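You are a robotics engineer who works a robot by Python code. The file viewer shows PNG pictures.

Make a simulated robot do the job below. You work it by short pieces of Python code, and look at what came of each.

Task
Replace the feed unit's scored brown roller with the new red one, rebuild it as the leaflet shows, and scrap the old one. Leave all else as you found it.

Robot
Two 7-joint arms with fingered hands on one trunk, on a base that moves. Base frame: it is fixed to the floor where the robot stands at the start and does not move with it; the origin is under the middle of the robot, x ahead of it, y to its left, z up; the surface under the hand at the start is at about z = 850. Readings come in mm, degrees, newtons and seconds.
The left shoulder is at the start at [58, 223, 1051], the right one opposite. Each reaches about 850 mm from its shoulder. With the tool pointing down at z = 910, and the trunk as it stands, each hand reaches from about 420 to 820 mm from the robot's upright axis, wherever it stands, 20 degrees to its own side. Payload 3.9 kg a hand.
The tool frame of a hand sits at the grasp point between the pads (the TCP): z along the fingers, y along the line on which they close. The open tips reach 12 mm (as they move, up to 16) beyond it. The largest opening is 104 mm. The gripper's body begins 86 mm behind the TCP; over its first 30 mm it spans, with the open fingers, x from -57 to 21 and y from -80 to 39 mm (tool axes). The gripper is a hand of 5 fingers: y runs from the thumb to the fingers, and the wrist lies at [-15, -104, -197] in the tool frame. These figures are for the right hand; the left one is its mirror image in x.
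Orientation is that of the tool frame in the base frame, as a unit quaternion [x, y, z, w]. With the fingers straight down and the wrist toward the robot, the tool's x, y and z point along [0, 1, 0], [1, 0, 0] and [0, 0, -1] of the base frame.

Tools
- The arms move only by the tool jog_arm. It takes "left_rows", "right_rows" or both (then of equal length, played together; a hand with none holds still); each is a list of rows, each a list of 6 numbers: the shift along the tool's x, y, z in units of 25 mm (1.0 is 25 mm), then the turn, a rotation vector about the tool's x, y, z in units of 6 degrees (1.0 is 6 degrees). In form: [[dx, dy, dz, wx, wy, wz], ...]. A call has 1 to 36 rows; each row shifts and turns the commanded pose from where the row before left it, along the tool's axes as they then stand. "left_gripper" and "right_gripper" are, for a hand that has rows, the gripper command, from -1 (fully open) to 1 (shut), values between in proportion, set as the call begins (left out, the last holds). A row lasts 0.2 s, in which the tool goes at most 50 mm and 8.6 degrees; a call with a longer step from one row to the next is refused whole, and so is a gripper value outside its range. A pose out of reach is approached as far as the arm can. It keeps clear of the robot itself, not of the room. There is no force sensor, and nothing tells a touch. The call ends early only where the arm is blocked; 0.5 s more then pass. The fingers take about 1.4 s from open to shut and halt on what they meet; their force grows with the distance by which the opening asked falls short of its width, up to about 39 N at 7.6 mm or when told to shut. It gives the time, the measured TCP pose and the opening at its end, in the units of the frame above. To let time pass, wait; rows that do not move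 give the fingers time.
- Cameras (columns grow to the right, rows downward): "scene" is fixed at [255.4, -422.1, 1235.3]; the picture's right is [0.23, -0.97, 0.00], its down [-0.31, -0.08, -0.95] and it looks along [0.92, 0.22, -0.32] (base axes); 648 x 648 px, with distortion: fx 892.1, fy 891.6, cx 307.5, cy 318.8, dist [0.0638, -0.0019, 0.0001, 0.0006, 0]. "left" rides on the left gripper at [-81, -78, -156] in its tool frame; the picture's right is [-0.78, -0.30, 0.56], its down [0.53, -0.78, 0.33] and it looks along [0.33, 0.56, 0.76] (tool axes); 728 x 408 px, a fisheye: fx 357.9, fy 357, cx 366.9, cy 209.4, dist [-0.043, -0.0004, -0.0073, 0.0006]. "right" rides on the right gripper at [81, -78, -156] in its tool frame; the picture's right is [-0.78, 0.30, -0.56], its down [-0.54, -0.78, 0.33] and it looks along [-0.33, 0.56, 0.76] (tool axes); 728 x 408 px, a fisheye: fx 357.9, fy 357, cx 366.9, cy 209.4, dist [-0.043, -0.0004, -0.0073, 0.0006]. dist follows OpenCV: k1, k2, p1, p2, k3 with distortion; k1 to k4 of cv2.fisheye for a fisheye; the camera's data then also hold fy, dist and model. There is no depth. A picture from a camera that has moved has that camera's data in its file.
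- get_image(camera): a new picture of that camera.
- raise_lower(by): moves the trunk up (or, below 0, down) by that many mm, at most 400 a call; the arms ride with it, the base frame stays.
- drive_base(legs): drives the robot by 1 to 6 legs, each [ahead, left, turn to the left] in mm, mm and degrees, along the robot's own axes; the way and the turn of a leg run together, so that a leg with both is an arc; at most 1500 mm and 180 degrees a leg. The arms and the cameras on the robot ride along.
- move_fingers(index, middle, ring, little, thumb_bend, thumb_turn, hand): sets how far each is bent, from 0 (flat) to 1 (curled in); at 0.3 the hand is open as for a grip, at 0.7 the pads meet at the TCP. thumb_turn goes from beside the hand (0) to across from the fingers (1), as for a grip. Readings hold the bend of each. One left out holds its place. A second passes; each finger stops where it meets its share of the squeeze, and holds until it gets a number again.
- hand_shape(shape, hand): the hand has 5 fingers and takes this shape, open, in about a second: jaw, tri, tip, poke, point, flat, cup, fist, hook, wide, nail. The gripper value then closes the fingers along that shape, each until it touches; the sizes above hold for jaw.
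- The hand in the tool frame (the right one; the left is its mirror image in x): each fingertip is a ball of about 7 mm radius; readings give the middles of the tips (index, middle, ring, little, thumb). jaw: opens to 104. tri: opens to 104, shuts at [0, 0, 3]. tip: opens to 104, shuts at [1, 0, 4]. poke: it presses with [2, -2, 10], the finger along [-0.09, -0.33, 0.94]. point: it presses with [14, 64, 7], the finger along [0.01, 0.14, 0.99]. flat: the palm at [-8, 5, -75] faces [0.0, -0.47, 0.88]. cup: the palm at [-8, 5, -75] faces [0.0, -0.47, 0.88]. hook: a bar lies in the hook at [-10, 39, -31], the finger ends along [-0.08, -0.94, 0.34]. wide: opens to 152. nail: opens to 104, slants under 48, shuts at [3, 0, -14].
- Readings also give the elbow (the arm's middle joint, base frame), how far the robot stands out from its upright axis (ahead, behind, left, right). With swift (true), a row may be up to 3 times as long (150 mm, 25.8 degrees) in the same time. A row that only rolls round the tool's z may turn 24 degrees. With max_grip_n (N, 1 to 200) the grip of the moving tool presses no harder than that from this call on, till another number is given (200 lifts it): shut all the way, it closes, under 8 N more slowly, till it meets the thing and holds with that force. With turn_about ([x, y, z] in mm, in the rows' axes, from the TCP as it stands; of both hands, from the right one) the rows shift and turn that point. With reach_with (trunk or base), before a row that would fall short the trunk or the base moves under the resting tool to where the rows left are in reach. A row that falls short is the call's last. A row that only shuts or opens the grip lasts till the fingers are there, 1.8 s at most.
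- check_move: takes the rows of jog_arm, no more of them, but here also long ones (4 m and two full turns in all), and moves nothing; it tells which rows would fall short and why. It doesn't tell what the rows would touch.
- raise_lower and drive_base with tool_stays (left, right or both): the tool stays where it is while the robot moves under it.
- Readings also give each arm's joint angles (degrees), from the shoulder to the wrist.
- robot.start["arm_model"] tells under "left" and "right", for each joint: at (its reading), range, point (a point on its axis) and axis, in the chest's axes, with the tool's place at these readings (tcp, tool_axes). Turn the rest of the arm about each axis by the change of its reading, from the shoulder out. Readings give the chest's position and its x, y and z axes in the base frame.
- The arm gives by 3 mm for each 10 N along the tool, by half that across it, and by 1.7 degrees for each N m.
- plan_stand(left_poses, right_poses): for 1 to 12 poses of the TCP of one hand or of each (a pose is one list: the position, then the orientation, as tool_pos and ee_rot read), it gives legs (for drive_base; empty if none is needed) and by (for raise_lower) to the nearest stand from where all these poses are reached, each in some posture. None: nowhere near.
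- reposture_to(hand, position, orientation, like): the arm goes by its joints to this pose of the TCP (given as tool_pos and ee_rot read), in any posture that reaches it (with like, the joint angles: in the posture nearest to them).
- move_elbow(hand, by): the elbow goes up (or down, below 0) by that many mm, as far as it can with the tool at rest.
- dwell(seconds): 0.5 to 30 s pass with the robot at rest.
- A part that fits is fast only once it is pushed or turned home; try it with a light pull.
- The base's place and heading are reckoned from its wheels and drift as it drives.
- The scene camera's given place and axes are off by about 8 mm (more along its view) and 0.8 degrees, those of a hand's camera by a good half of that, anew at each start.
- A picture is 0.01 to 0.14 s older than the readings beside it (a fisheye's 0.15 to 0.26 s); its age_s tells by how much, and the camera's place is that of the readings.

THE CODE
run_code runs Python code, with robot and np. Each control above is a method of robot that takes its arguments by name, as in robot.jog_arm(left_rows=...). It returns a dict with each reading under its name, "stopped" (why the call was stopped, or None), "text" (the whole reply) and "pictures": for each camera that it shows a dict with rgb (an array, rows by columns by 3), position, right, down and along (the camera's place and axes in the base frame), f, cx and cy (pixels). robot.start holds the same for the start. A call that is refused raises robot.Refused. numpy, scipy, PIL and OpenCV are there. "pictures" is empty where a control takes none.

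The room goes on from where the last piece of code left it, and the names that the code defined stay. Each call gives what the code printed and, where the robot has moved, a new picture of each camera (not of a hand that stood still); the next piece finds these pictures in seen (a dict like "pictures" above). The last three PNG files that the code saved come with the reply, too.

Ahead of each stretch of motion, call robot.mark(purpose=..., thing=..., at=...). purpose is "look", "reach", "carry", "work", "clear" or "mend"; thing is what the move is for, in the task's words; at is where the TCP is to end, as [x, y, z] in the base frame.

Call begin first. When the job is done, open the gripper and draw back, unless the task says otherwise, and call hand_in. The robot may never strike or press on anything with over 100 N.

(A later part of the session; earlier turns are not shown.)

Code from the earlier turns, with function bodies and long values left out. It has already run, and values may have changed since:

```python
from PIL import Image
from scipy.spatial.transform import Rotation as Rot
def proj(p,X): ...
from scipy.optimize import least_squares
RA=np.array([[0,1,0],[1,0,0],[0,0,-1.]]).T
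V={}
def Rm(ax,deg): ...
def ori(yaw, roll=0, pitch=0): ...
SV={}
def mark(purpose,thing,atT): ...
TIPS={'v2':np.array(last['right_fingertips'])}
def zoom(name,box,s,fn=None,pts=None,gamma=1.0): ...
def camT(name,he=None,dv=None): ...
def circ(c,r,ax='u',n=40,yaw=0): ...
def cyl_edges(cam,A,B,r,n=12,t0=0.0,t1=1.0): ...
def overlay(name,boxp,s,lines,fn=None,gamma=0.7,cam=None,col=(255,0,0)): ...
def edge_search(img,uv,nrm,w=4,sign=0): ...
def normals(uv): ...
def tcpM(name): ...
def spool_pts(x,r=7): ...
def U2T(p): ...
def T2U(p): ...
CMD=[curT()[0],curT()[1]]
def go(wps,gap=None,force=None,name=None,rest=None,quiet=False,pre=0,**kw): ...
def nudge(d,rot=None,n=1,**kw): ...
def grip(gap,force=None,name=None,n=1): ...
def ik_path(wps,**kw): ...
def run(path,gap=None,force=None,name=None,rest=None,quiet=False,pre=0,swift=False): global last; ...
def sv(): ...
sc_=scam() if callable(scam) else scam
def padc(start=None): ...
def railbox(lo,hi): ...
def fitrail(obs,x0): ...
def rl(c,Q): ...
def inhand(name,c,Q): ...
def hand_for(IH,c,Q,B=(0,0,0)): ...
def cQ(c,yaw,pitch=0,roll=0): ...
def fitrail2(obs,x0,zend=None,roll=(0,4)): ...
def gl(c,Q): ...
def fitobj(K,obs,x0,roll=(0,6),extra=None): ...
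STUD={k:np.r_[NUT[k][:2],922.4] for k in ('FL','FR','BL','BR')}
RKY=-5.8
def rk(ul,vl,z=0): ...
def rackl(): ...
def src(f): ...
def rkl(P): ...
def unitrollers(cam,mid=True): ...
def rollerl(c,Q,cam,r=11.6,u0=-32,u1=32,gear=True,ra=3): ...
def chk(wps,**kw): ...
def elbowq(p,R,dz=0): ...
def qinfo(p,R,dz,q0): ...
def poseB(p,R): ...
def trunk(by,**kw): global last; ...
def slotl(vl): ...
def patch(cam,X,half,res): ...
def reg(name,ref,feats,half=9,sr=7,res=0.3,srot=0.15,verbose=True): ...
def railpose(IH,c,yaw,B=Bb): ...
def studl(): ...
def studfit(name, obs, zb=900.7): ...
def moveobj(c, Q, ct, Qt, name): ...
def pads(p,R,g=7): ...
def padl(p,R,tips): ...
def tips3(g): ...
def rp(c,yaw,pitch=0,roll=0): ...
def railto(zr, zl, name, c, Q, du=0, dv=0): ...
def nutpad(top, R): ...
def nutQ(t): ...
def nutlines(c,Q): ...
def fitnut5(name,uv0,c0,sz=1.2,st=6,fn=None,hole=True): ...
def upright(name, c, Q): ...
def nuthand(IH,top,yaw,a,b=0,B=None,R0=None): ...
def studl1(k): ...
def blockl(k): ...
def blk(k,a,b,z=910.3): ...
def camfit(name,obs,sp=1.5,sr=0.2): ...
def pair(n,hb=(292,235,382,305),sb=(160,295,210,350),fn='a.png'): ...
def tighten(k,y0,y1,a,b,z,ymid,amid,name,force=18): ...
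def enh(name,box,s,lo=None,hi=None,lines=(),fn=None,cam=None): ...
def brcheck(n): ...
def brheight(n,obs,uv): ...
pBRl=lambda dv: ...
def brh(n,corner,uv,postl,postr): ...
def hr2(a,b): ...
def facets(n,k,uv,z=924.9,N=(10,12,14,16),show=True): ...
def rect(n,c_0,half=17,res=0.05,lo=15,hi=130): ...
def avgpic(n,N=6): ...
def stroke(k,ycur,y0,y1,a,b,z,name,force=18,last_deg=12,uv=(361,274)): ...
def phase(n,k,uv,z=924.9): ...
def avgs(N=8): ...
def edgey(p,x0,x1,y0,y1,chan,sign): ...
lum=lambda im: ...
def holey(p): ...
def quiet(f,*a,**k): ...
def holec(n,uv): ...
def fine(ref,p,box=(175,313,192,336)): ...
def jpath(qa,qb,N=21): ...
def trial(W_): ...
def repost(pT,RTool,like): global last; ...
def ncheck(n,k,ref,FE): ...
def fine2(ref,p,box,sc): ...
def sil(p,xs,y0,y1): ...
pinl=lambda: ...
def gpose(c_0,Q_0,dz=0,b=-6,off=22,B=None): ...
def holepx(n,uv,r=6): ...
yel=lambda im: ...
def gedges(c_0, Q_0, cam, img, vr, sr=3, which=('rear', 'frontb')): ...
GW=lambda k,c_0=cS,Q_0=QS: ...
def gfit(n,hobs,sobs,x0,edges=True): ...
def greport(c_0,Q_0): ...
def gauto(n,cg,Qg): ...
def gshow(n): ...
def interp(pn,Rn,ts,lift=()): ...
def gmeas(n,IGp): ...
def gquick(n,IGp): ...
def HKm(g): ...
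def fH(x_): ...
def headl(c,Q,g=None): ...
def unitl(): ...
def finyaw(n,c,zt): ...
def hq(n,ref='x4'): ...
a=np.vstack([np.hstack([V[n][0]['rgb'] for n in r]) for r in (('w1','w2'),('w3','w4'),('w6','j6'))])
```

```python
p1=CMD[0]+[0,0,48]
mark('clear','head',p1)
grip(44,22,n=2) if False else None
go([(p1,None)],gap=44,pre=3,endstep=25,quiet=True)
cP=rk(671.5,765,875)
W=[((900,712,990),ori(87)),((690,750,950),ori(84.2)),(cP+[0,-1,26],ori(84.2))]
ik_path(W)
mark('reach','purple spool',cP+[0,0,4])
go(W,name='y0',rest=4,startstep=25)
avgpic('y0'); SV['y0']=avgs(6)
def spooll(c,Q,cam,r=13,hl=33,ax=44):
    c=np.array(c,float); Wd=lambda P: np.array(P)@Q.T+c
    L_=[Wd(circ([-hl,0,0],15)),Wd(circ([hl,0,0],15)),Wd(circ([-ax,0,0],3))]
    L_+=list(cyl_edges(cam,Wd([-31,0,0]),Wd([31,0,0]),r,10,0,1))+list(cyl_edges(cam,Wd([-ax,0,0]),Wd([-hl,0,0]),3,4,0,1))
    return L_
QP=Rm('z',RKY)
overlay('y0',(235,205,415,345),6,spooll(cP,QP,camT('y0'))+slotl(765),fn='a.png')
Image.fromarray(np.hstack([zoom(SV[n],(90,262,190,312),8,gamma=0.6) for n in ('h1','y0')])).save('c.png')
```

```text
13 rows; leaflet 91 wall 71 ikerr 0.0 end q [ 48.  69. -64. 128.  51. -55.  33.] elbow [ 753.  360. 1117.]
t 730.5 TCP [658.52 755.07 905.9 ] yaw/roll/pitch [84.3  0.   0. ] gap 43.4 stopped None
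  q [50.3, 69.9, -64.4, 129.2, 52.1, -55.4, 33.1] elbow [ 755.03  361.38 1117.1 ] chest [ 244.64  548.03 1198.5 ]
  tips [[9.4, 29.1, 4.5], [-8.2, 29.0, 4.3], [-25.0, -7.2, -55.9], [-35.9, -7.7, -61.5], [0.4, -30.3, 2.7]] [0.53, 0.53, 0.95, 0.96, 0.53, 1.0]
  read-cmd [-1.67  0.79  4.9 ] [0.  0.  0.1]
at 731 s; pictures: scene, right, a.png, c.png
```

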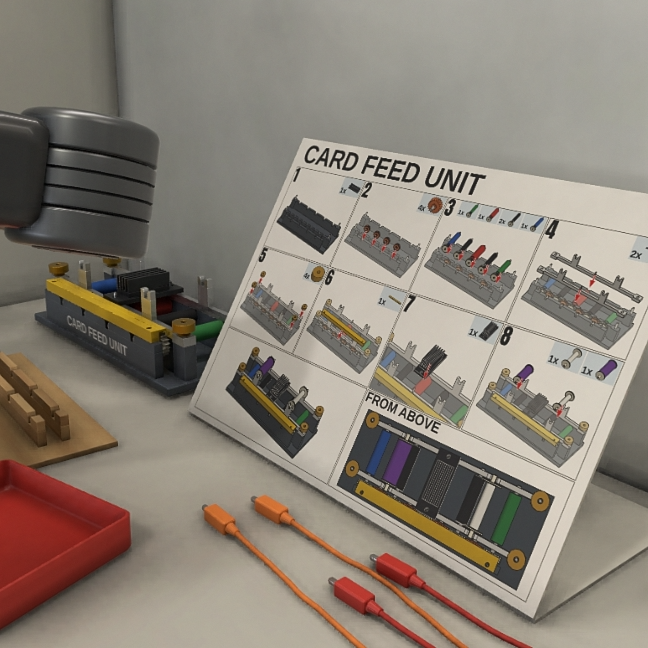

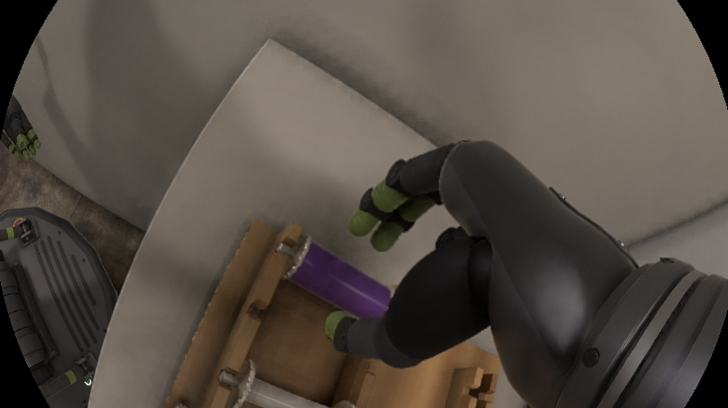

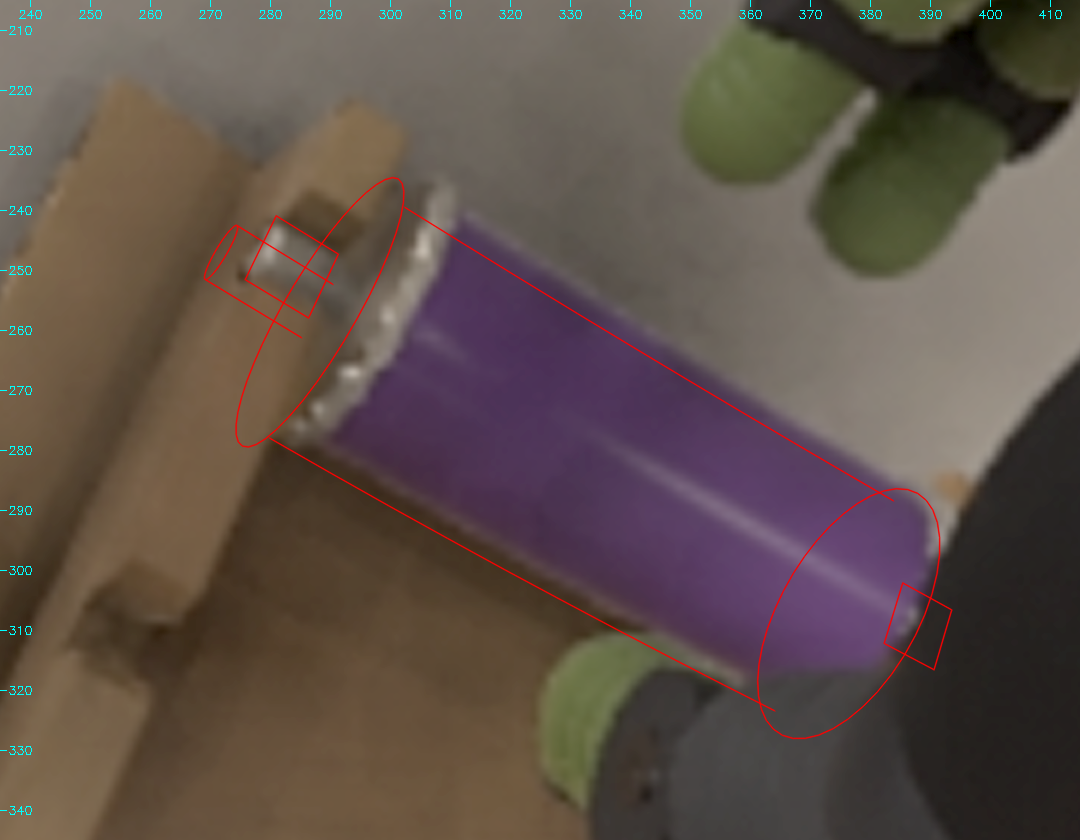

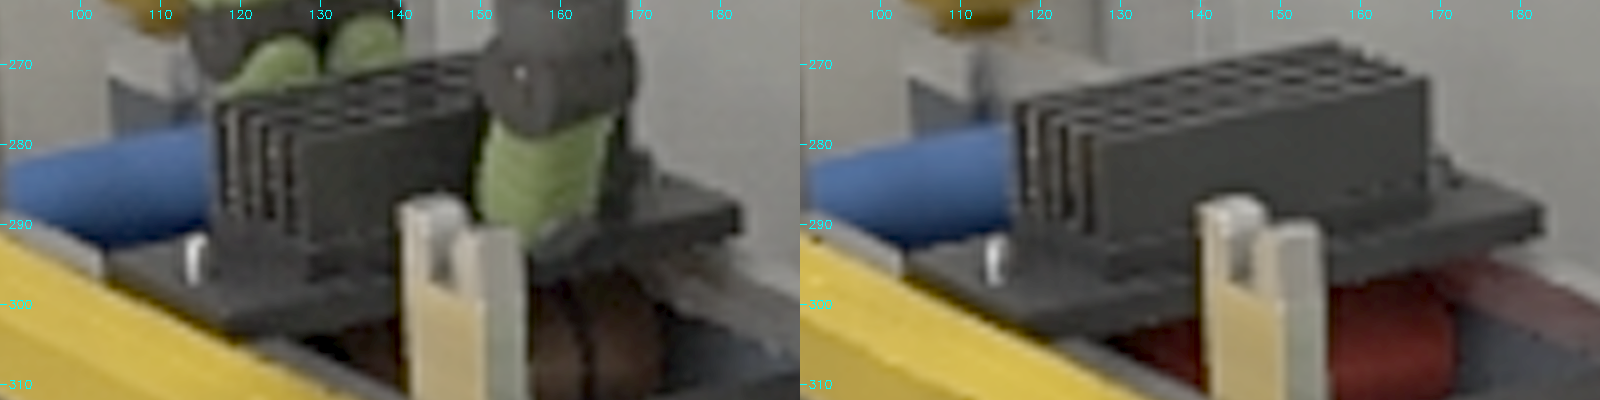

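```python
Image.fromarray(np.hstack([zoom('p0',(270,200,350,285),9,gamma=0.7),zoom('p2',(270,200,350,285),9,gamma=0.7)])).save('a.png')
Image.fromarray(np.hstack([zoom('p3',(275,205,355,290),9,gamma=0.7),zoom('y0',(255,215,335,300),9,gamma=0.7)])).save('b.png')
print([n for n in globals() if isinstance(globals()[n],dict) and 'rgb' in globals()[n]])
s0=robot.start['pictures']['scene']
zoom(s0,(60,235,230,325),8,gamma=0.7,fn='c.png');
```

```text
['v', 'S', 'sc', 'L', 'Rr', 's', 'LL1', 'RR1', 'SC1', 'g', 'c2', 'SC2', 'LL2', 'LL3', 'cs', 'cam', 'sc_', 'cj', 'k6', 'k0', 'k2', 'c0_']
at 731 s; pictures: a.png, b.png, c.png
```

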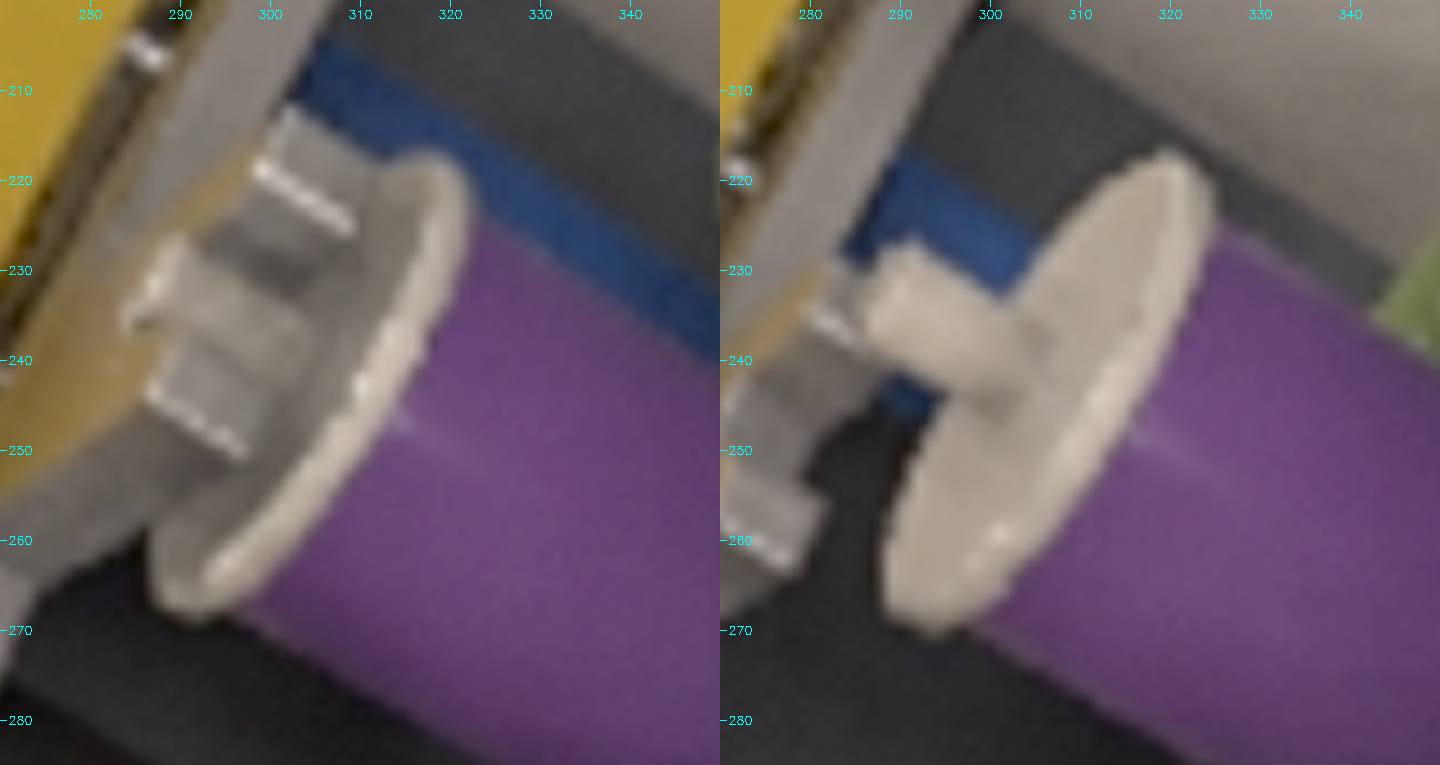

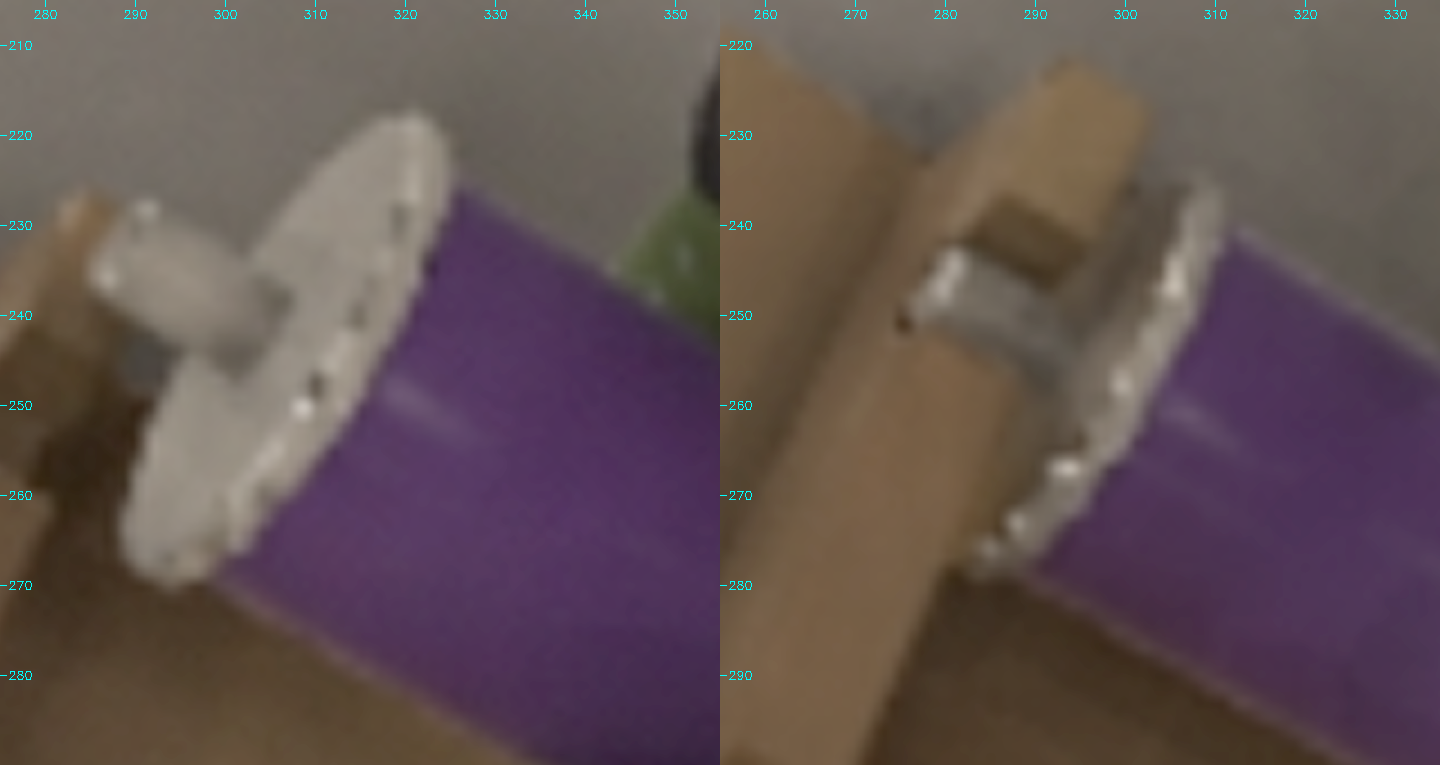

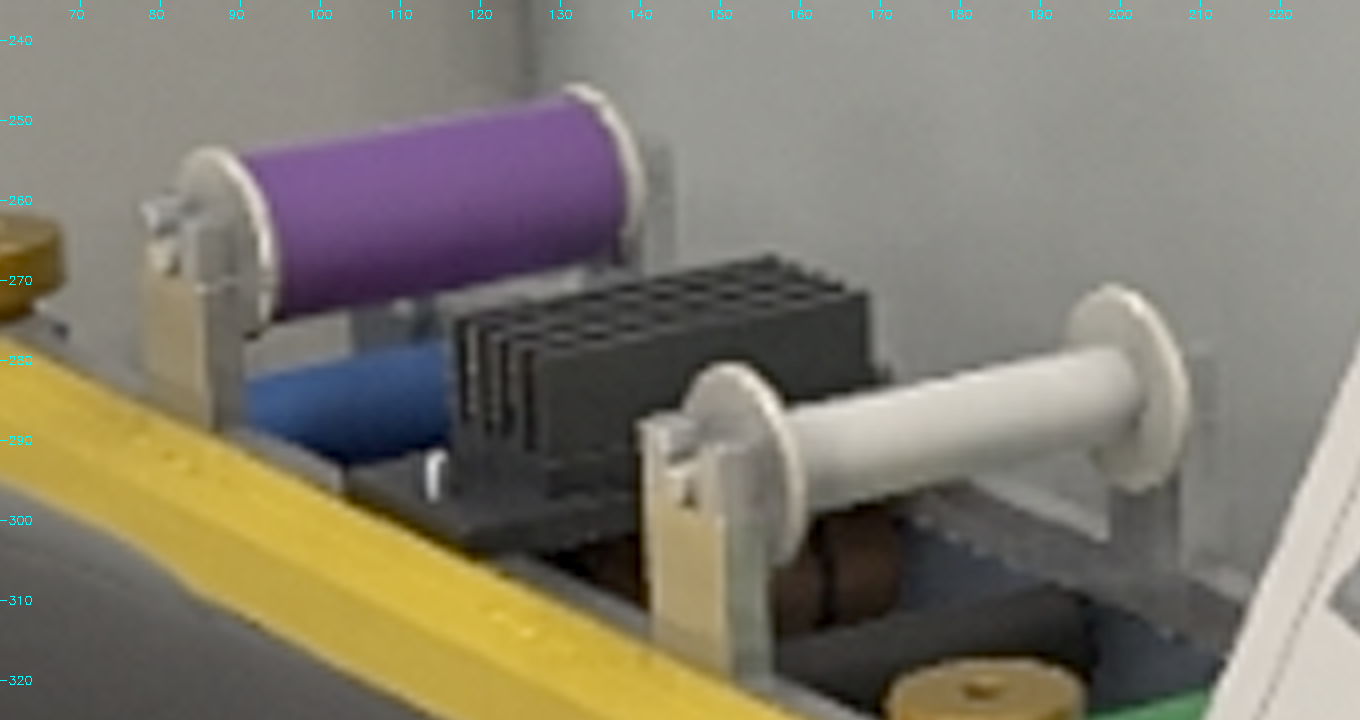

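```python
def sp_curves(x,g,cam,r,parts):
    # x: centre, yaw, pitch ; g: ho, hi, ax, rf
    c=np.array(x[:3]); Q=Rm('z',x[3])@Rm('y',x[4]); ho,hi,ax,rf=g; Wd=lambda P: np.array(P)@Q.T+c; out=[]
    w=Q.T@(cam['position']-c); a0=np.arctan2(w[2],w[1])
    def arc(u_,rr,d0,d1,n=9):
        a=a0+np.radians(np.linspace(d0,d1,n)); return Wd(np.c_[u_+0*a,rr*np.cos(a),rr*np.sin(a)])
    for p_ in parts:
        k=p_[0]
        if k=='side': out.append(cyl_edges(cam,Wd([-hi,0,0]),Wd([hi,0,0]),r,9,p_[2],p_[3])[p_[1]])
        elif k=='ax': out.append(cyl_edges(cam,Wd([-ax,0,0]),Wd([-ho,0,0]),3,3,p_[2],p_[3])[p_[1]])
        elif k=='Fo': out.append(arc(-ho,rf,p_[1],p_[2]))
        elif k=='Fi': out.append(arc(-hi,rf,p_[1],p_[2]))
        elif k=='Bo': out.append(arc(ho,rf,p_[1],p_[2]))
        elif k=='Bi': out.append(arc(hi,rf,p_[1],p_[2]))
        elif k=='Bc': out.append(arc(hi,r,p_[1],p_[2]))
        elif k=='Ae': out.append(arc(-ax,3,p_[1],p_[2],3))
    return out
SPG=np.array([32,30,42,15.])
def spfit(views,x0,r,g=None,fitg=False,prior=None,w=(3,2,1.5),show=True):
    g=SPG.copy() if g is None else np.array(g,float); x_=np.array(x0,float)
    for ww in w:
        E=[]
        for cam,parts in views:
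            img=cam['rgb'].astype(float); e=[]
            for C in sp_curves(x_,g,cam,r,parts):
                uv=proj(cam,C); n=normals(uv); e.append((edge_search(img,uv,n,ww)[0],n))
            E.append(e)
        def f(z):
            gg=np.r_[z[5:7],g[2],z[7]] if fitg else g; rr=z[8] if fitg else r; R_=[]
            for (cam,parts),e in zip(views,E):
                for C,(q,n) in zip(sp_curves(z[:5],gg,cam,rr,parts),e): R_.append(((proj(cam,C)-q)*n).sum(1))
            R_.append((z[:5]-x0)*0.03)
            if prior: R_.append(np.atleast_1d(prior(z)))
            return np.concatenate(R_)
        s=least_squares(f,np.r_[x_,g[:2],g[3],r] if fitg else x_,loss='soft_l1',f_scale=0.4); x_=s.x[:5]
        if fitg: g=np.r_[s.x[5:7],g[2],s.x[7]]; r=s.x[8]
    print('spool',x_.round(2),'U',T2U(x_[:3]).round(2),'g',g.round(2),'r %.2f'%r,'rms %.2f'%np.sqrt((s.fun**2).mean()))
    return x_,g,r
def spshow(cam,parts,x_,r,box,s,g=None):
    return overlay(cam,box,s,sp_curves(x_,SPG if g is None else g,cam,r,parts),cam=cam)
def scam_(img):
    c=dict(sc_); c['rgb']=img['rgb']; return c
PS=[('side',0,.1,.9),('side',1,.1,.6),('Fi',-70,70),('Bc',-60,60),('Bo',-80,30),('Fo',-150,-90)]
PH=[('side',0,.05,.3),('side',1,.05,.3),('Fi',-70,70),('Fo',90,130),('Fo',-130,-90)]
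x0=np.r_[U2T([1,75,938]),-0.45,0]
vw=[(scam_(s0),PS),(camT('p0'),PH)]
Image.fromarray(np.hstack([spshow(vw[0][0],PS,x0,13,(70,235,150,285),9),spshow(vw[1][0],PH,x0,13,(270,205,400,305),4.5)])).save('a.png')
```

```text
at 731 s; pictures: a.png
```

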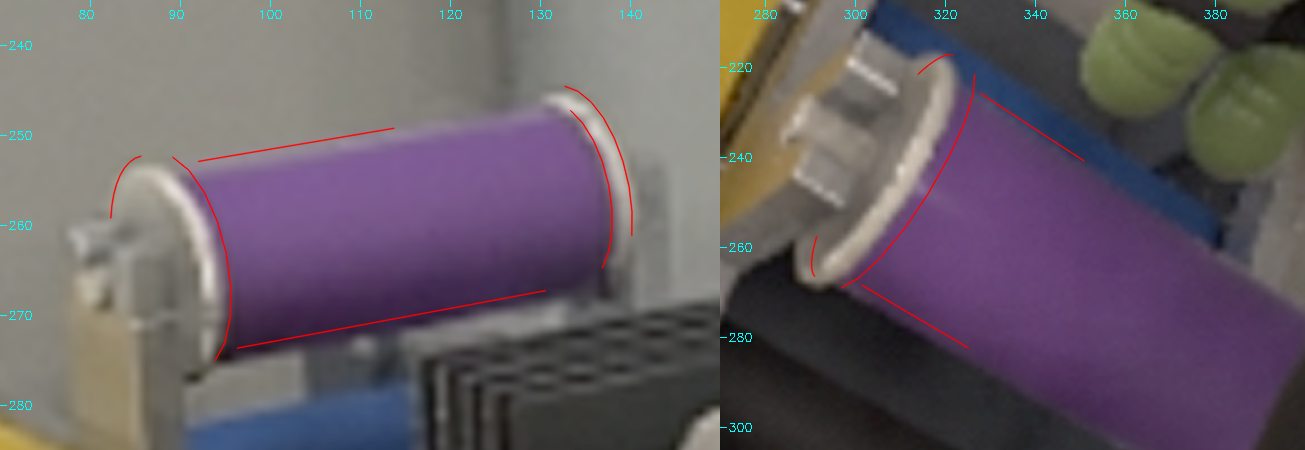

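```python
x0=np.r_[U2T([0,75,936.7]),-0.45,0]
PS=[('side',0,.1,.9),('side',1,.1,.9),('Fi',-70,70),('Bc',-60,60),('Bo',-80,30),('Fo',-140,-90)]
PH=[('side',0,.05,.3),('side',1,.05,.3),('Fi',-70,70),('Fo',85,115),('Fo',-115,-85)]
vw=[(scam_(s0),PS),(camT('p0'),PH)]
xP,g_,rP=spfit(vw,x0,13,g=[33,31,43,15],fitg=True,w=(2,1.5,1.5),prior=lambda z:[(z[3]+0.45)*2,z[4]*2])
SPG=g_.copy()
a=np.hstack([spshow(vw[0][0],PS,xP,rP,(70,235,150,285),9),spshow(vw[1][0],PH+[('Ae',-90,90)],xP,rP,(270,205,400,305),4.5)])
Image.fromarray(a).save('a.png')
PY=[('side',0,.1,.8),('side',1,.1,.5),('Fi',-70,70),('Bc',-70,20)]
x0=np.r_[cP+[3,1.5,0],RKY,0]
zoomv=(265,220,405,335)
b0=spshow(camT('y0'),PY,x0,rP,zoomv,5)
xY,_,_=spfit([(camT('y0'),PY)],x0,rP,prior=lambda z:[z[4]*2,(z[2]-875)*0.5])
Image.fromarray(np.hstack([b0,spshow(camT('y0'),PY+[('Ae',-90,90)],xY,rP,zoomv,5)])).save('b.png')
print(tcpM('y0')[0])
```

```text
spool [996.56 771.72 936.29  -0.29   0.19] U [ -0.23  74.92 936.29] g [32.03 30.59 43.   15.07] r 13.56 rms 0.31
spool [662.89 756.94 874.21  -6.96  -0.18] U [-333.78   57.52  874.21] g [32.03 30.59 43.   15.07] r 13.56 rms 0.32
[658.52 755.07 905.9 ]
at 731 s; pictures: a.png, b.png
```

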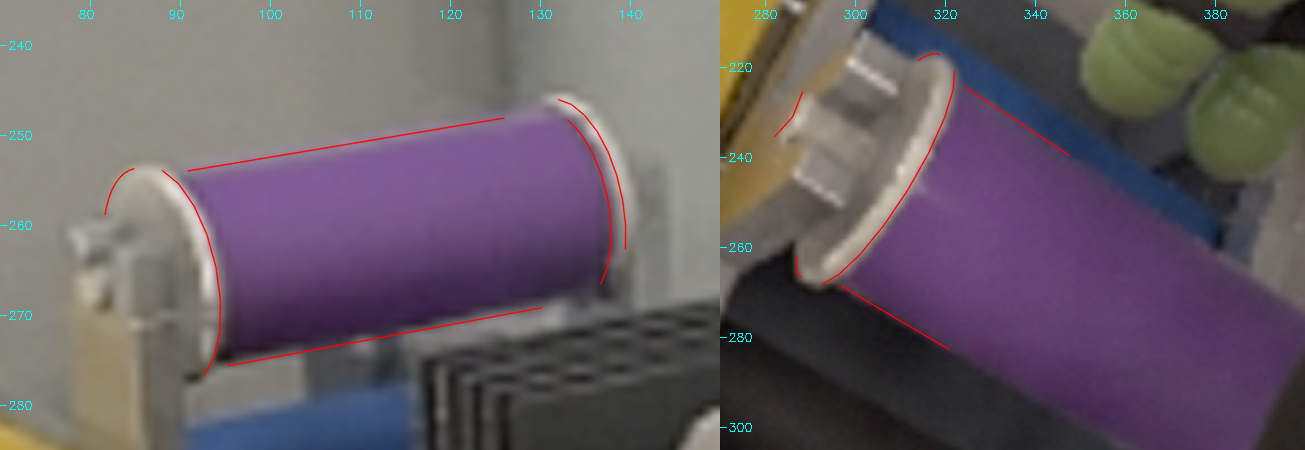

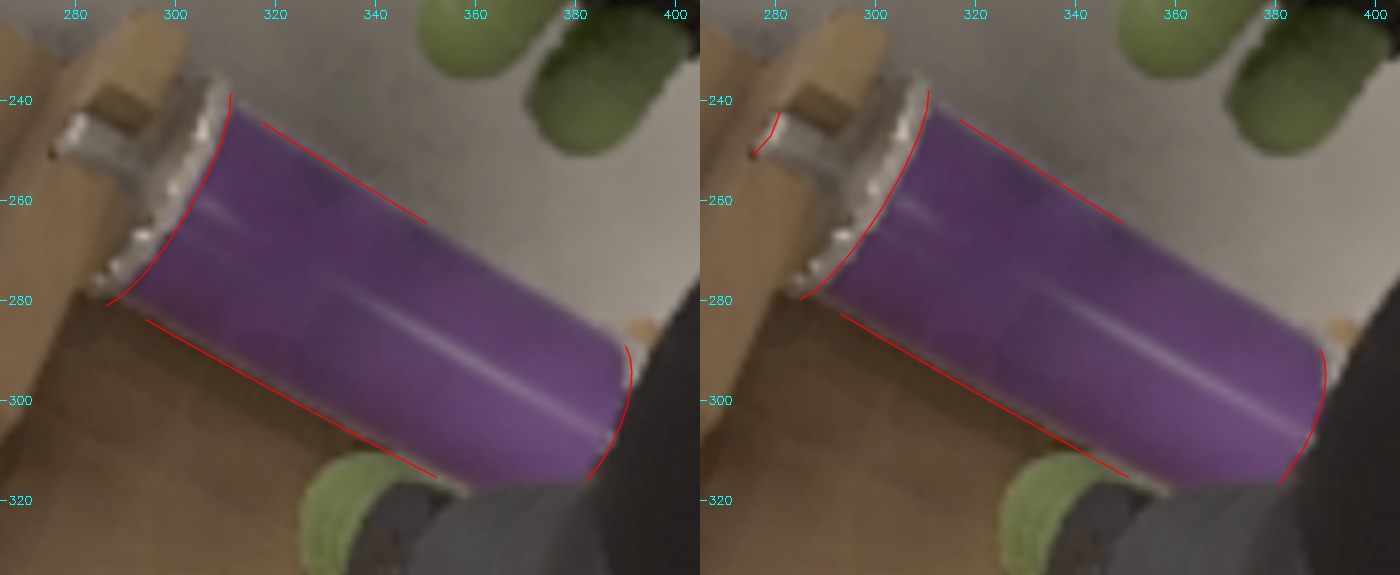

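```python
p=CMD[0]+[4.2,1.7,-26.8]; R=ori(83.5)
go([(p+[0,0,14],R),(p,R)],step=14,name='y1',rest=3)
avgpic('y1')
PY=[('side',0,.1,.35),('side',1,.1,.35),('Fi',-70,70)]
xY1,_,_=spfit([(camT('y1'),PY)],xY,rP,prior=lambda z:[z[4]*2,(z[2]-874.2)*0.5,(z[3]+6.5)])
Image.fromarray(spshow(camT('y1'),PY+[('Ae',-90,90)],xY1,rP,(265,200,415,325),6)).save('b.png')
print(inhand('y1',xY1[:3],np.eye(3))[0])
```

```text
t 732.0 TCP [662.45 755.74 877.8 ] yaw/roll/pitch [83.43  0.22  0.06] gap 43.4 stopped None
  q [47.0, 68.7, -65.7, 126.6, 47.6, -52.4, 34.1] elbow [ 750.55  364.48 1110.6 ] chest [ 244.64  548.03 1198.5 ]
  tips [[9.4, 29.1, 4.5], [-8.2, 29.0, 4.3], [-25.0, -7.2, -55.9], [-35.9, -7.7, -61.5], [0.4, -30.3, 2.7]] [0.53, 0.53, 0.95, 0.96, 0.53, 1.0]
  read-cmd [-1.94 -0.25  3.6 ] [ 0.22  0.06 -0.07]
spool [663.43 756.98 871.98  -7.01   0.03] U [-333.23   57.56  871.98] g [32.03 30.59 43.   15.07] r 13.56 rms 0.27
[-0.84  1.32  5.82]
at 732 s; pictures: scene, right, b.png
```

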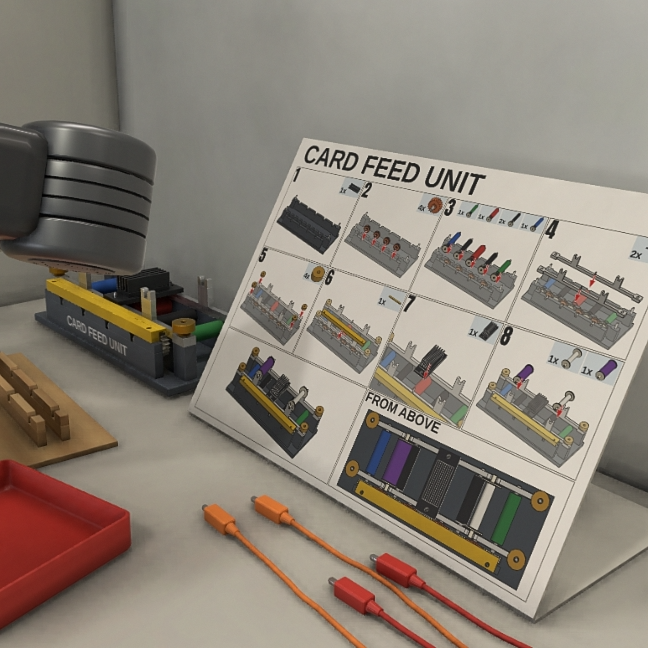

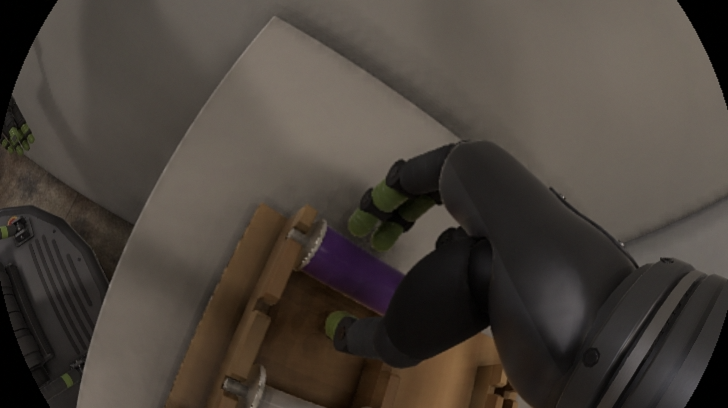

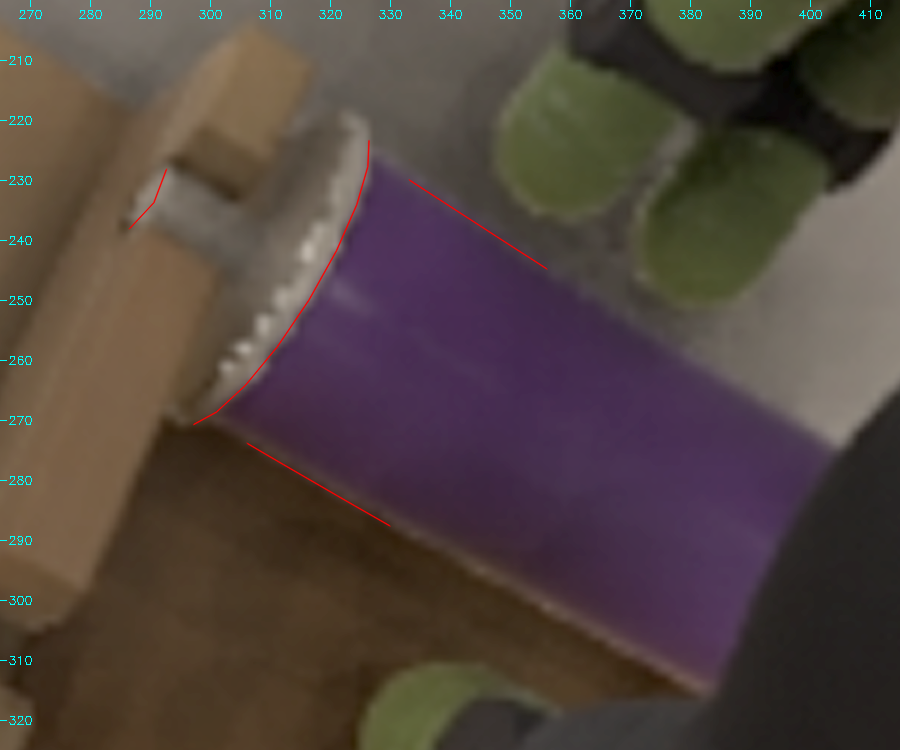

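```python
xJ,_,_=spfit([(camT('y1'),PY),(camT('y0'),[('side',0,.1,.8),('side',1,.1,.5),('Fi',-70,70),('Bc',-70,20)])],xY,rP,prior=lambda z:[z[4]*2])
print(inhand('y1',xJ[:3],np.eye(3))[0])
grip(19.5,22,'y2',n=3)
avgpic('y2')
PY=[('side',0,.1,.3),('side',1,.05,.25),('Fi',-70,70)]
xY2,_,_=spfit([(camT('y2'),PY)],xJ,rP,prior=lambda z:[z[4]*2,(z[2]-xJ[2])*1])
Image.fromarray(spshow(camT('y2'),PY+[('Ae',-90,90)],xY2,rP,(265,200,415,325),6)).save('b.png')
print(inhand('y2',xY2[:3],np.eye(3))[0])
```

```text
spool [662.35 756.19 875.13  -6.63  -0.08] U [-334.3    56.77  875.13] g [32.03 30.59 43.   15.07] r 13.56 rms 0.34
[0.14 0.43 2.67]
t 734.0 TCP [662.45 755.74 877.8 ] yaw/roll/pitch [83.43  0.22  0.06] gap 21.6 stopped None
  q [47.0, 68.7, -65.7, 126.6, 47.6, -52.4, 34.1] elbow [ 750.55  364.48 1110.6 ] chest [ 244.62  547.9  1198.5 ]
  tips [[9.1, 18.2, 4.5], [-7.4, 18.4, 3.8], [-25.2, -7.6, -64.6], [-36.6, -5.6, -69.6], [-0.2, -17.2, 1.6]] [0.62, 0.62, 1.0, 1.0, 0.61, 1.0]
  read-cmd [-1.94 -0.25  3.6 ] [ 0.22  0.06 -0.07]
spool [662.61 756.37 874.97  -6.11  -0.01] U [-334.05   56.95  874.97] g [32.03 30.59 43.   15.07] r 13.56 rms 0.23
[-0.09  0.64  2.83]
at 734 s; pictures: scene, right, b.png
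```

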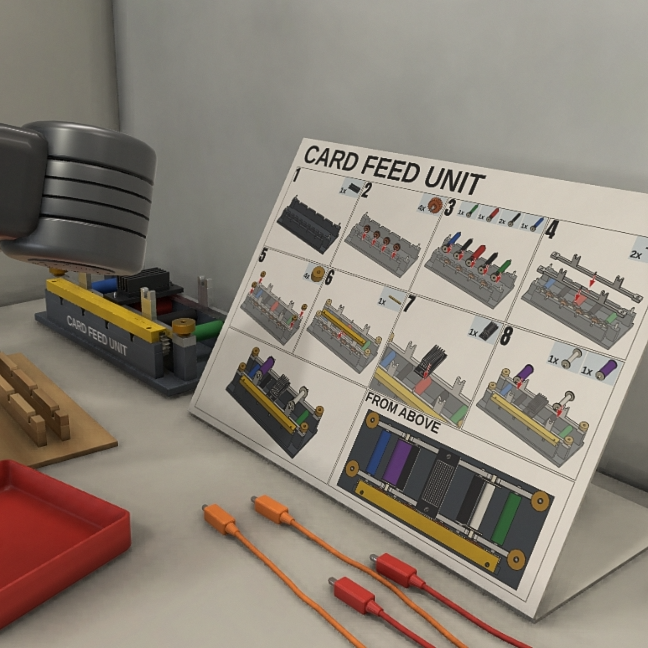

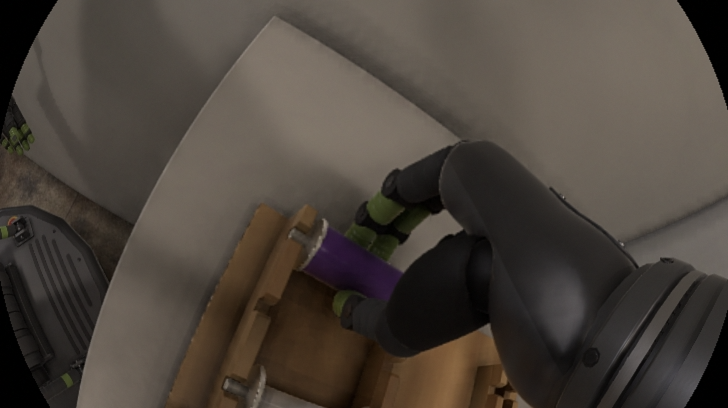

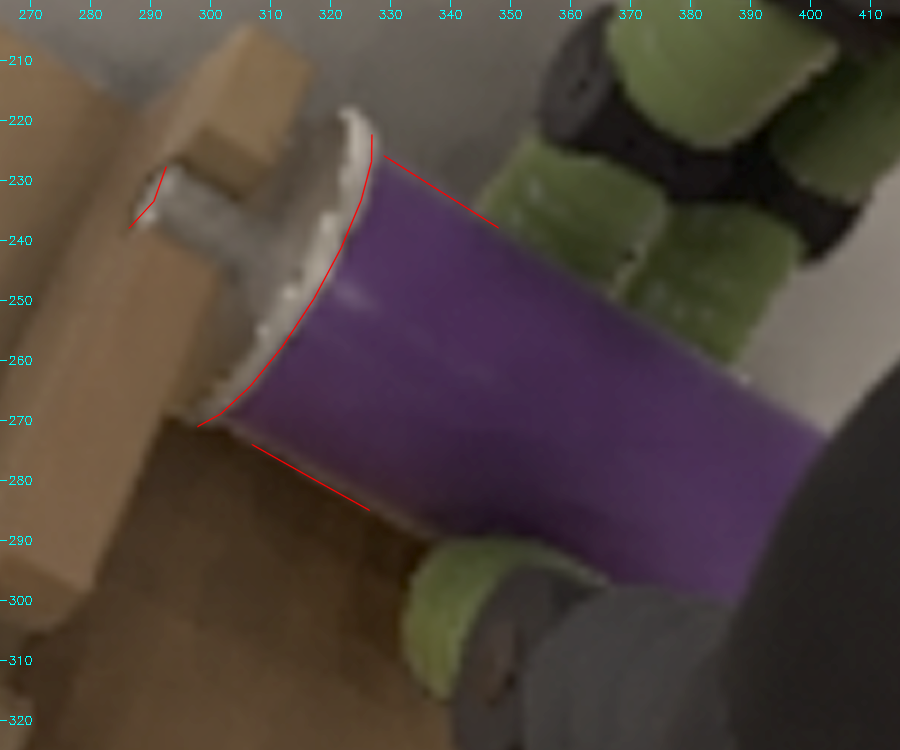

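```python
IP=inhand('y2',xY2[:3],Rm('z',xY2[3]))
cPt=U2T([0,75,936.3]); QUt=Rm('z',-0.45)
pT,RT_=hand_for(IP,cPt+[0,0,28],QUt,B=(1.5,-1.0,2.0))
print(pT,Rot.from_matrix(RT_@RA.T).as_euler('zxy',degrees=True))
W=[(CMD[0]+[0,0,45],None),((800,765,985),ori(88)),(pT+[-15,0,28],RT_),(pT,RT_)]
ik_path(W)
mark('carry','purple spool',cPt+[0,0,3])
go(W,name='y3',rest=5,startstep=6,endstep=6)
avgpic('y3'); SV['y3']=avgs(6)
Image.fromarray(np.hstack([zoom('y3',(265,200,375,300),7,gamma=0.7),zoom(SV['y3'],(65,215,165,315),7,gamma=0.7)])).save('a.png')
```

```text
[995.2  772.15 965.13] [89.09  0.22  0.08]
14 rows; leaflet 125 wall 53 ikerr 0.0 end q [ 73.  51. -54.  42.  94. -71. -51.] elbow [ 770.  482. 1140.]
t 737.9 TCP [995.38 769.62 966.6 ] yaw/roll/pitch [89.01  0.25 -0.04] gap 22.3 stopped None
  q [73.1, 52.3, -54.7, 44.9, 95.1, -70.7, -49.9] elbow [ 772.37  475.29 1140.  ] chest [ 244.32  549.03 1197.2 ]
  tips [[9.1, 18.2, 4.5], [-7.4, 18.4, 3.8], [-25.4, -4.5, -66.1], [-37.1, -4.4, -70.1], [-0.7, -18.4, 2.6]] [0.62, 0.62, 1.0, 1.0, 0.61, 1.0]
  read-cmd [ 0.19 -2.53  1.47] [ 0.04 -0.12 -0.08]
at 738 s; pictures: scene, right, a.png
```

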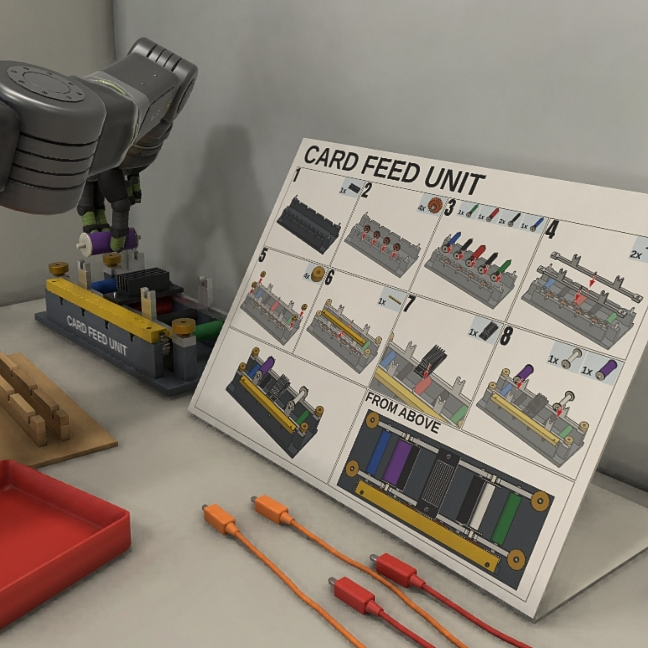

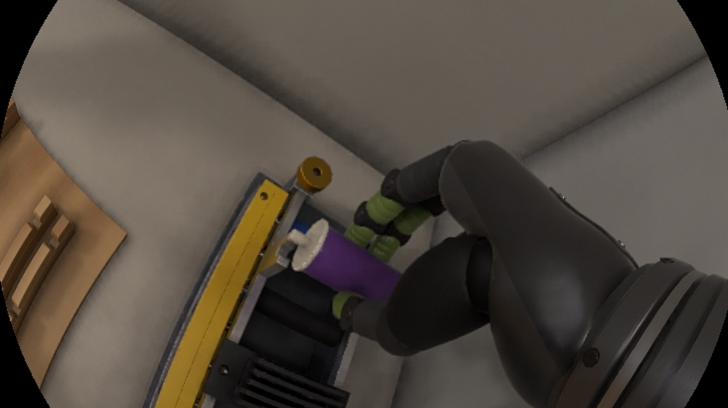

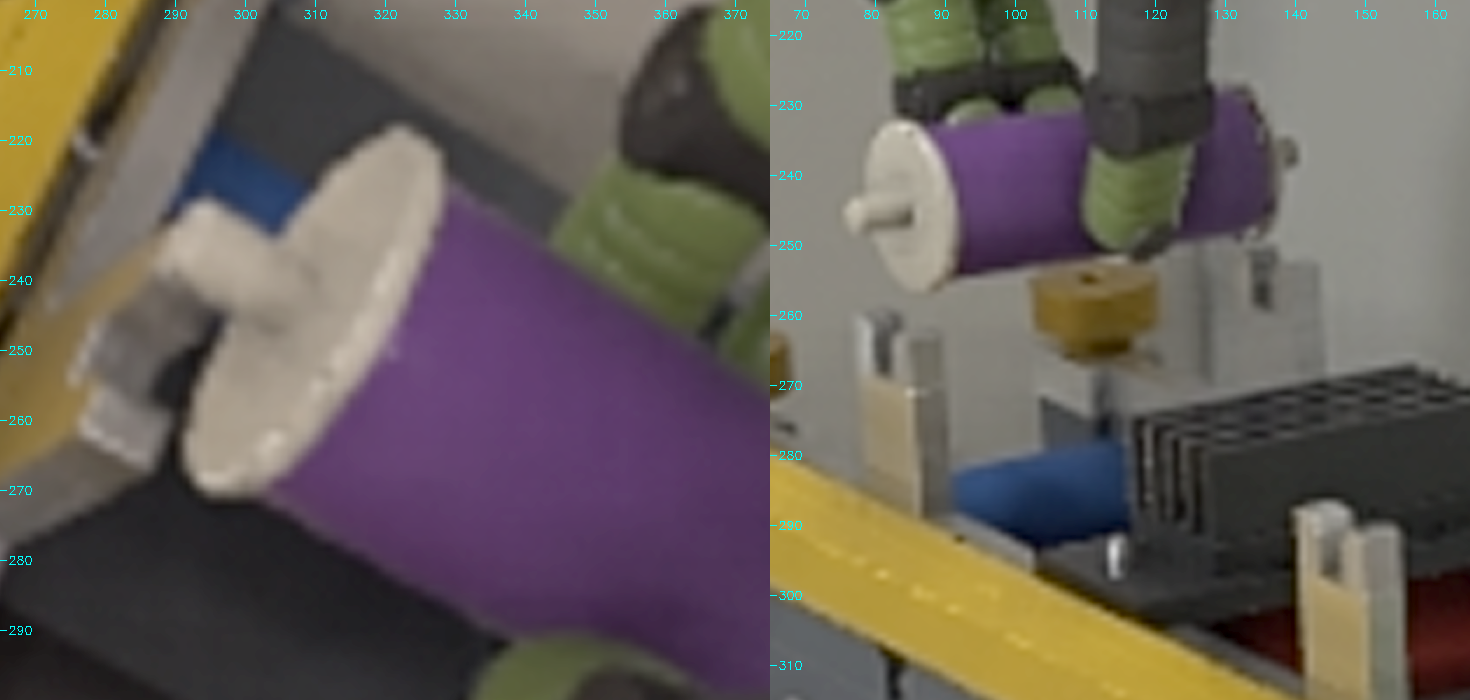

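```python
fP=[np.r_[STUD['FL'][:2],924.9],U2T([-38,0,916]),U2T([-22,0,938.5]),U2T([-38,110,910.3])]
reg('y3','p0',[tuple(f)+(0,) for f in fP[:3]],half=9,sr=5)
PSh=[('side',0,.05,.3),('side',1,.05,.3),('Fi',-70,70),('Fo',-170,-90),('Fo',90,170),('Bc',-60,60)]
PHh=[('side',0,.05,.22),('side',1,.05,.22),('side',1,.8,.95),('Fi',-70,70),('Fo',85,150),('Fo',-150,-85)]
def spnow(n,IH,r,PHh,PSh,boxs=(70,215,150,285),boxh=(270,205,410,305),prior=None):
    p_,R_=tcpM(n); c=p_+R_@IH[0]; Q=R_@IH[1]; e=Rot.from_matrix(Q).as_euler('ZYX',degrees=True)
    x0=np.r_[c,e[0],e[1]]; print('pred',x0.round(2),T2U(c).round(2))
    vw=[(camT(n),PHh),(scam_(SV[n]),PSh)]
    x_,_,_=spfit(vw,x0,r,prior=prior)
    Image.fromarray(np.hstack([spshow(vw[0][0],PHh+[('Ae',-90,90)],x_,r,boxh,6.3),spshow(vw[1][0],PSh+[('Ae',-180,180)],x_,r,boxs,9)])).save('a.png')
    Q=Rm('z',x_[3])@Rm('y',x_[4]); print('ends U',T2U(x_[:3]-38*Q[:,0]).round(2),T2U(x_[:3]+38*Q[:,0]).round(2))
    return x_[:3],Q
cS_,QS_=spnow('y3',IP,rP,PHh,PSh)
```

```text
reg 3 dv [-1.    0.76 -0.92  0.04  0.01 -0.02] res px [-0.   0.   0.1 -0.2 -0.1  0.2]
  ref-now [  4.1    0.01 -23.55] [-0.17  0.3   1.28]
pred [994.47 771.1  962.88  -0.55  -0.11] [ -2.31  74.28 962.88]
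spool [994.3  770.53 963.05  -0.95   1.78] U [ -2.48  73.71 963.05] g [32.03 30.59 43.   15.07] r 13.56 rms 0.33
ends U [-40.46  74.04 964.24] [ 35.5   73.38 961.87]
at 738 s; pictures: a.png
```

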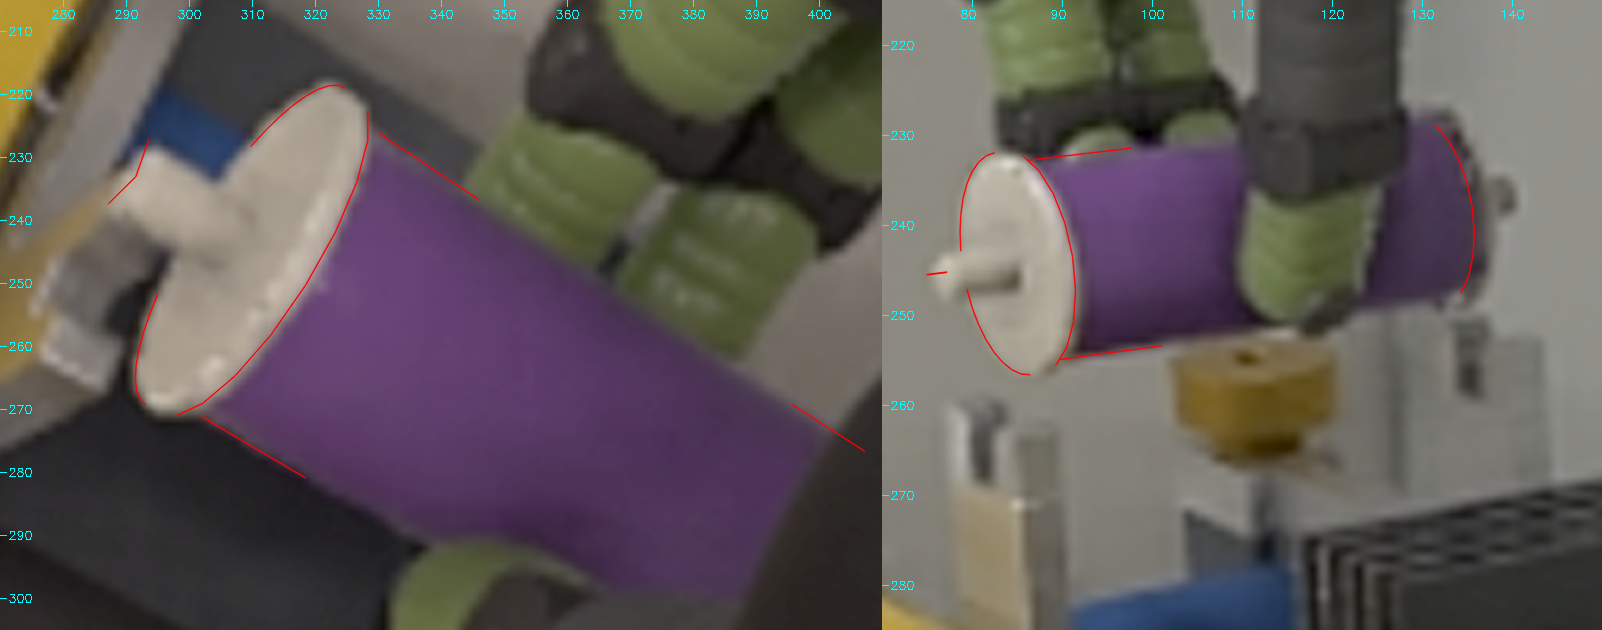

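```python
IP=inhand('y3',cS_,Rm('z',-0.8)@Rm('y',1.3))
p,R=moveobj(cS_,Rm('z',-0.8)@Rm('y',1.3),cPt+[0,0,23.5],QUt@Rm('y',0.2),'y3'); print(p-CMD[0])
go([(p,R)],step=3,name='y4',rest=4)
avgpic('y4'); SV['y4']=avgs(6)
reg('y4','y3',[tuple(f)+(0,) for f in fP[:3]],half=9,sr=5)
PHh=[('side',1,.05,.22),('Fi',-70,70),('Fo',85,150),('Fo',-150,-85)]
PSh=[('side',0,.05,.3),('side',1,.05,.3),('side',0,.82,.95),('Fi',-70,70),('Fo',-170,-90),('Fo',90,170),('Bc',-60,60)]
cS_,QS_=spnow('y4',IP,13.3,PHh,PSh)
```

```text
[ 2.44  1.27 -3.25]
t 739.4 TCP [998.75 771.96 963.3 ] yaw/roll/pitch [89.62  0.46 -0.7 ] gap 22.3 stopped None
  q [73.4, 51.3, -54.6, 42.8, 94.9, -70.6, -51.9] elbow [ 766.18  478.41 1140.9 ] chest [ 244.32  549.03 1197.2 ]
  tips [[9.1, 18.2, 4.5], [-7.4, 18.4, 3.8], [-25.4, -4.5, -66.1], [-37.1, -4.4, -70.1], [0.0, -17.8, 2.1]] [0.62, 0.62, 1.0, 1.0, 0.61, 1.0]
  read-cmd [ 1.12 -1.46  1.42] [0.25 0.32 0.19]
reg 3 dv [-0.48  0.96 -0.15  0.03 -0.01 -0.03] res px [ 0.1 -0.   0.1  0.1 -0.1 -0.1]
  ref-now [-3.96 -2.5   2.52] [-0.19  0.68 -0.6 ]
pred [998.3  773.03 960.54  -0.2    0.62] [  1.5   76.24 960.54]
spool [997.98 773.04 961.17   0.28   0.86] U [  1.18  76.25 961.17] g [32.03 30.59 43.   15.07] r 13.30 rms 0.37
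ends U [-36.81  75.76 961.74] [ 39.17  76.73 960.6 ]
at 739 s; pictures: scene, right, a.png
```

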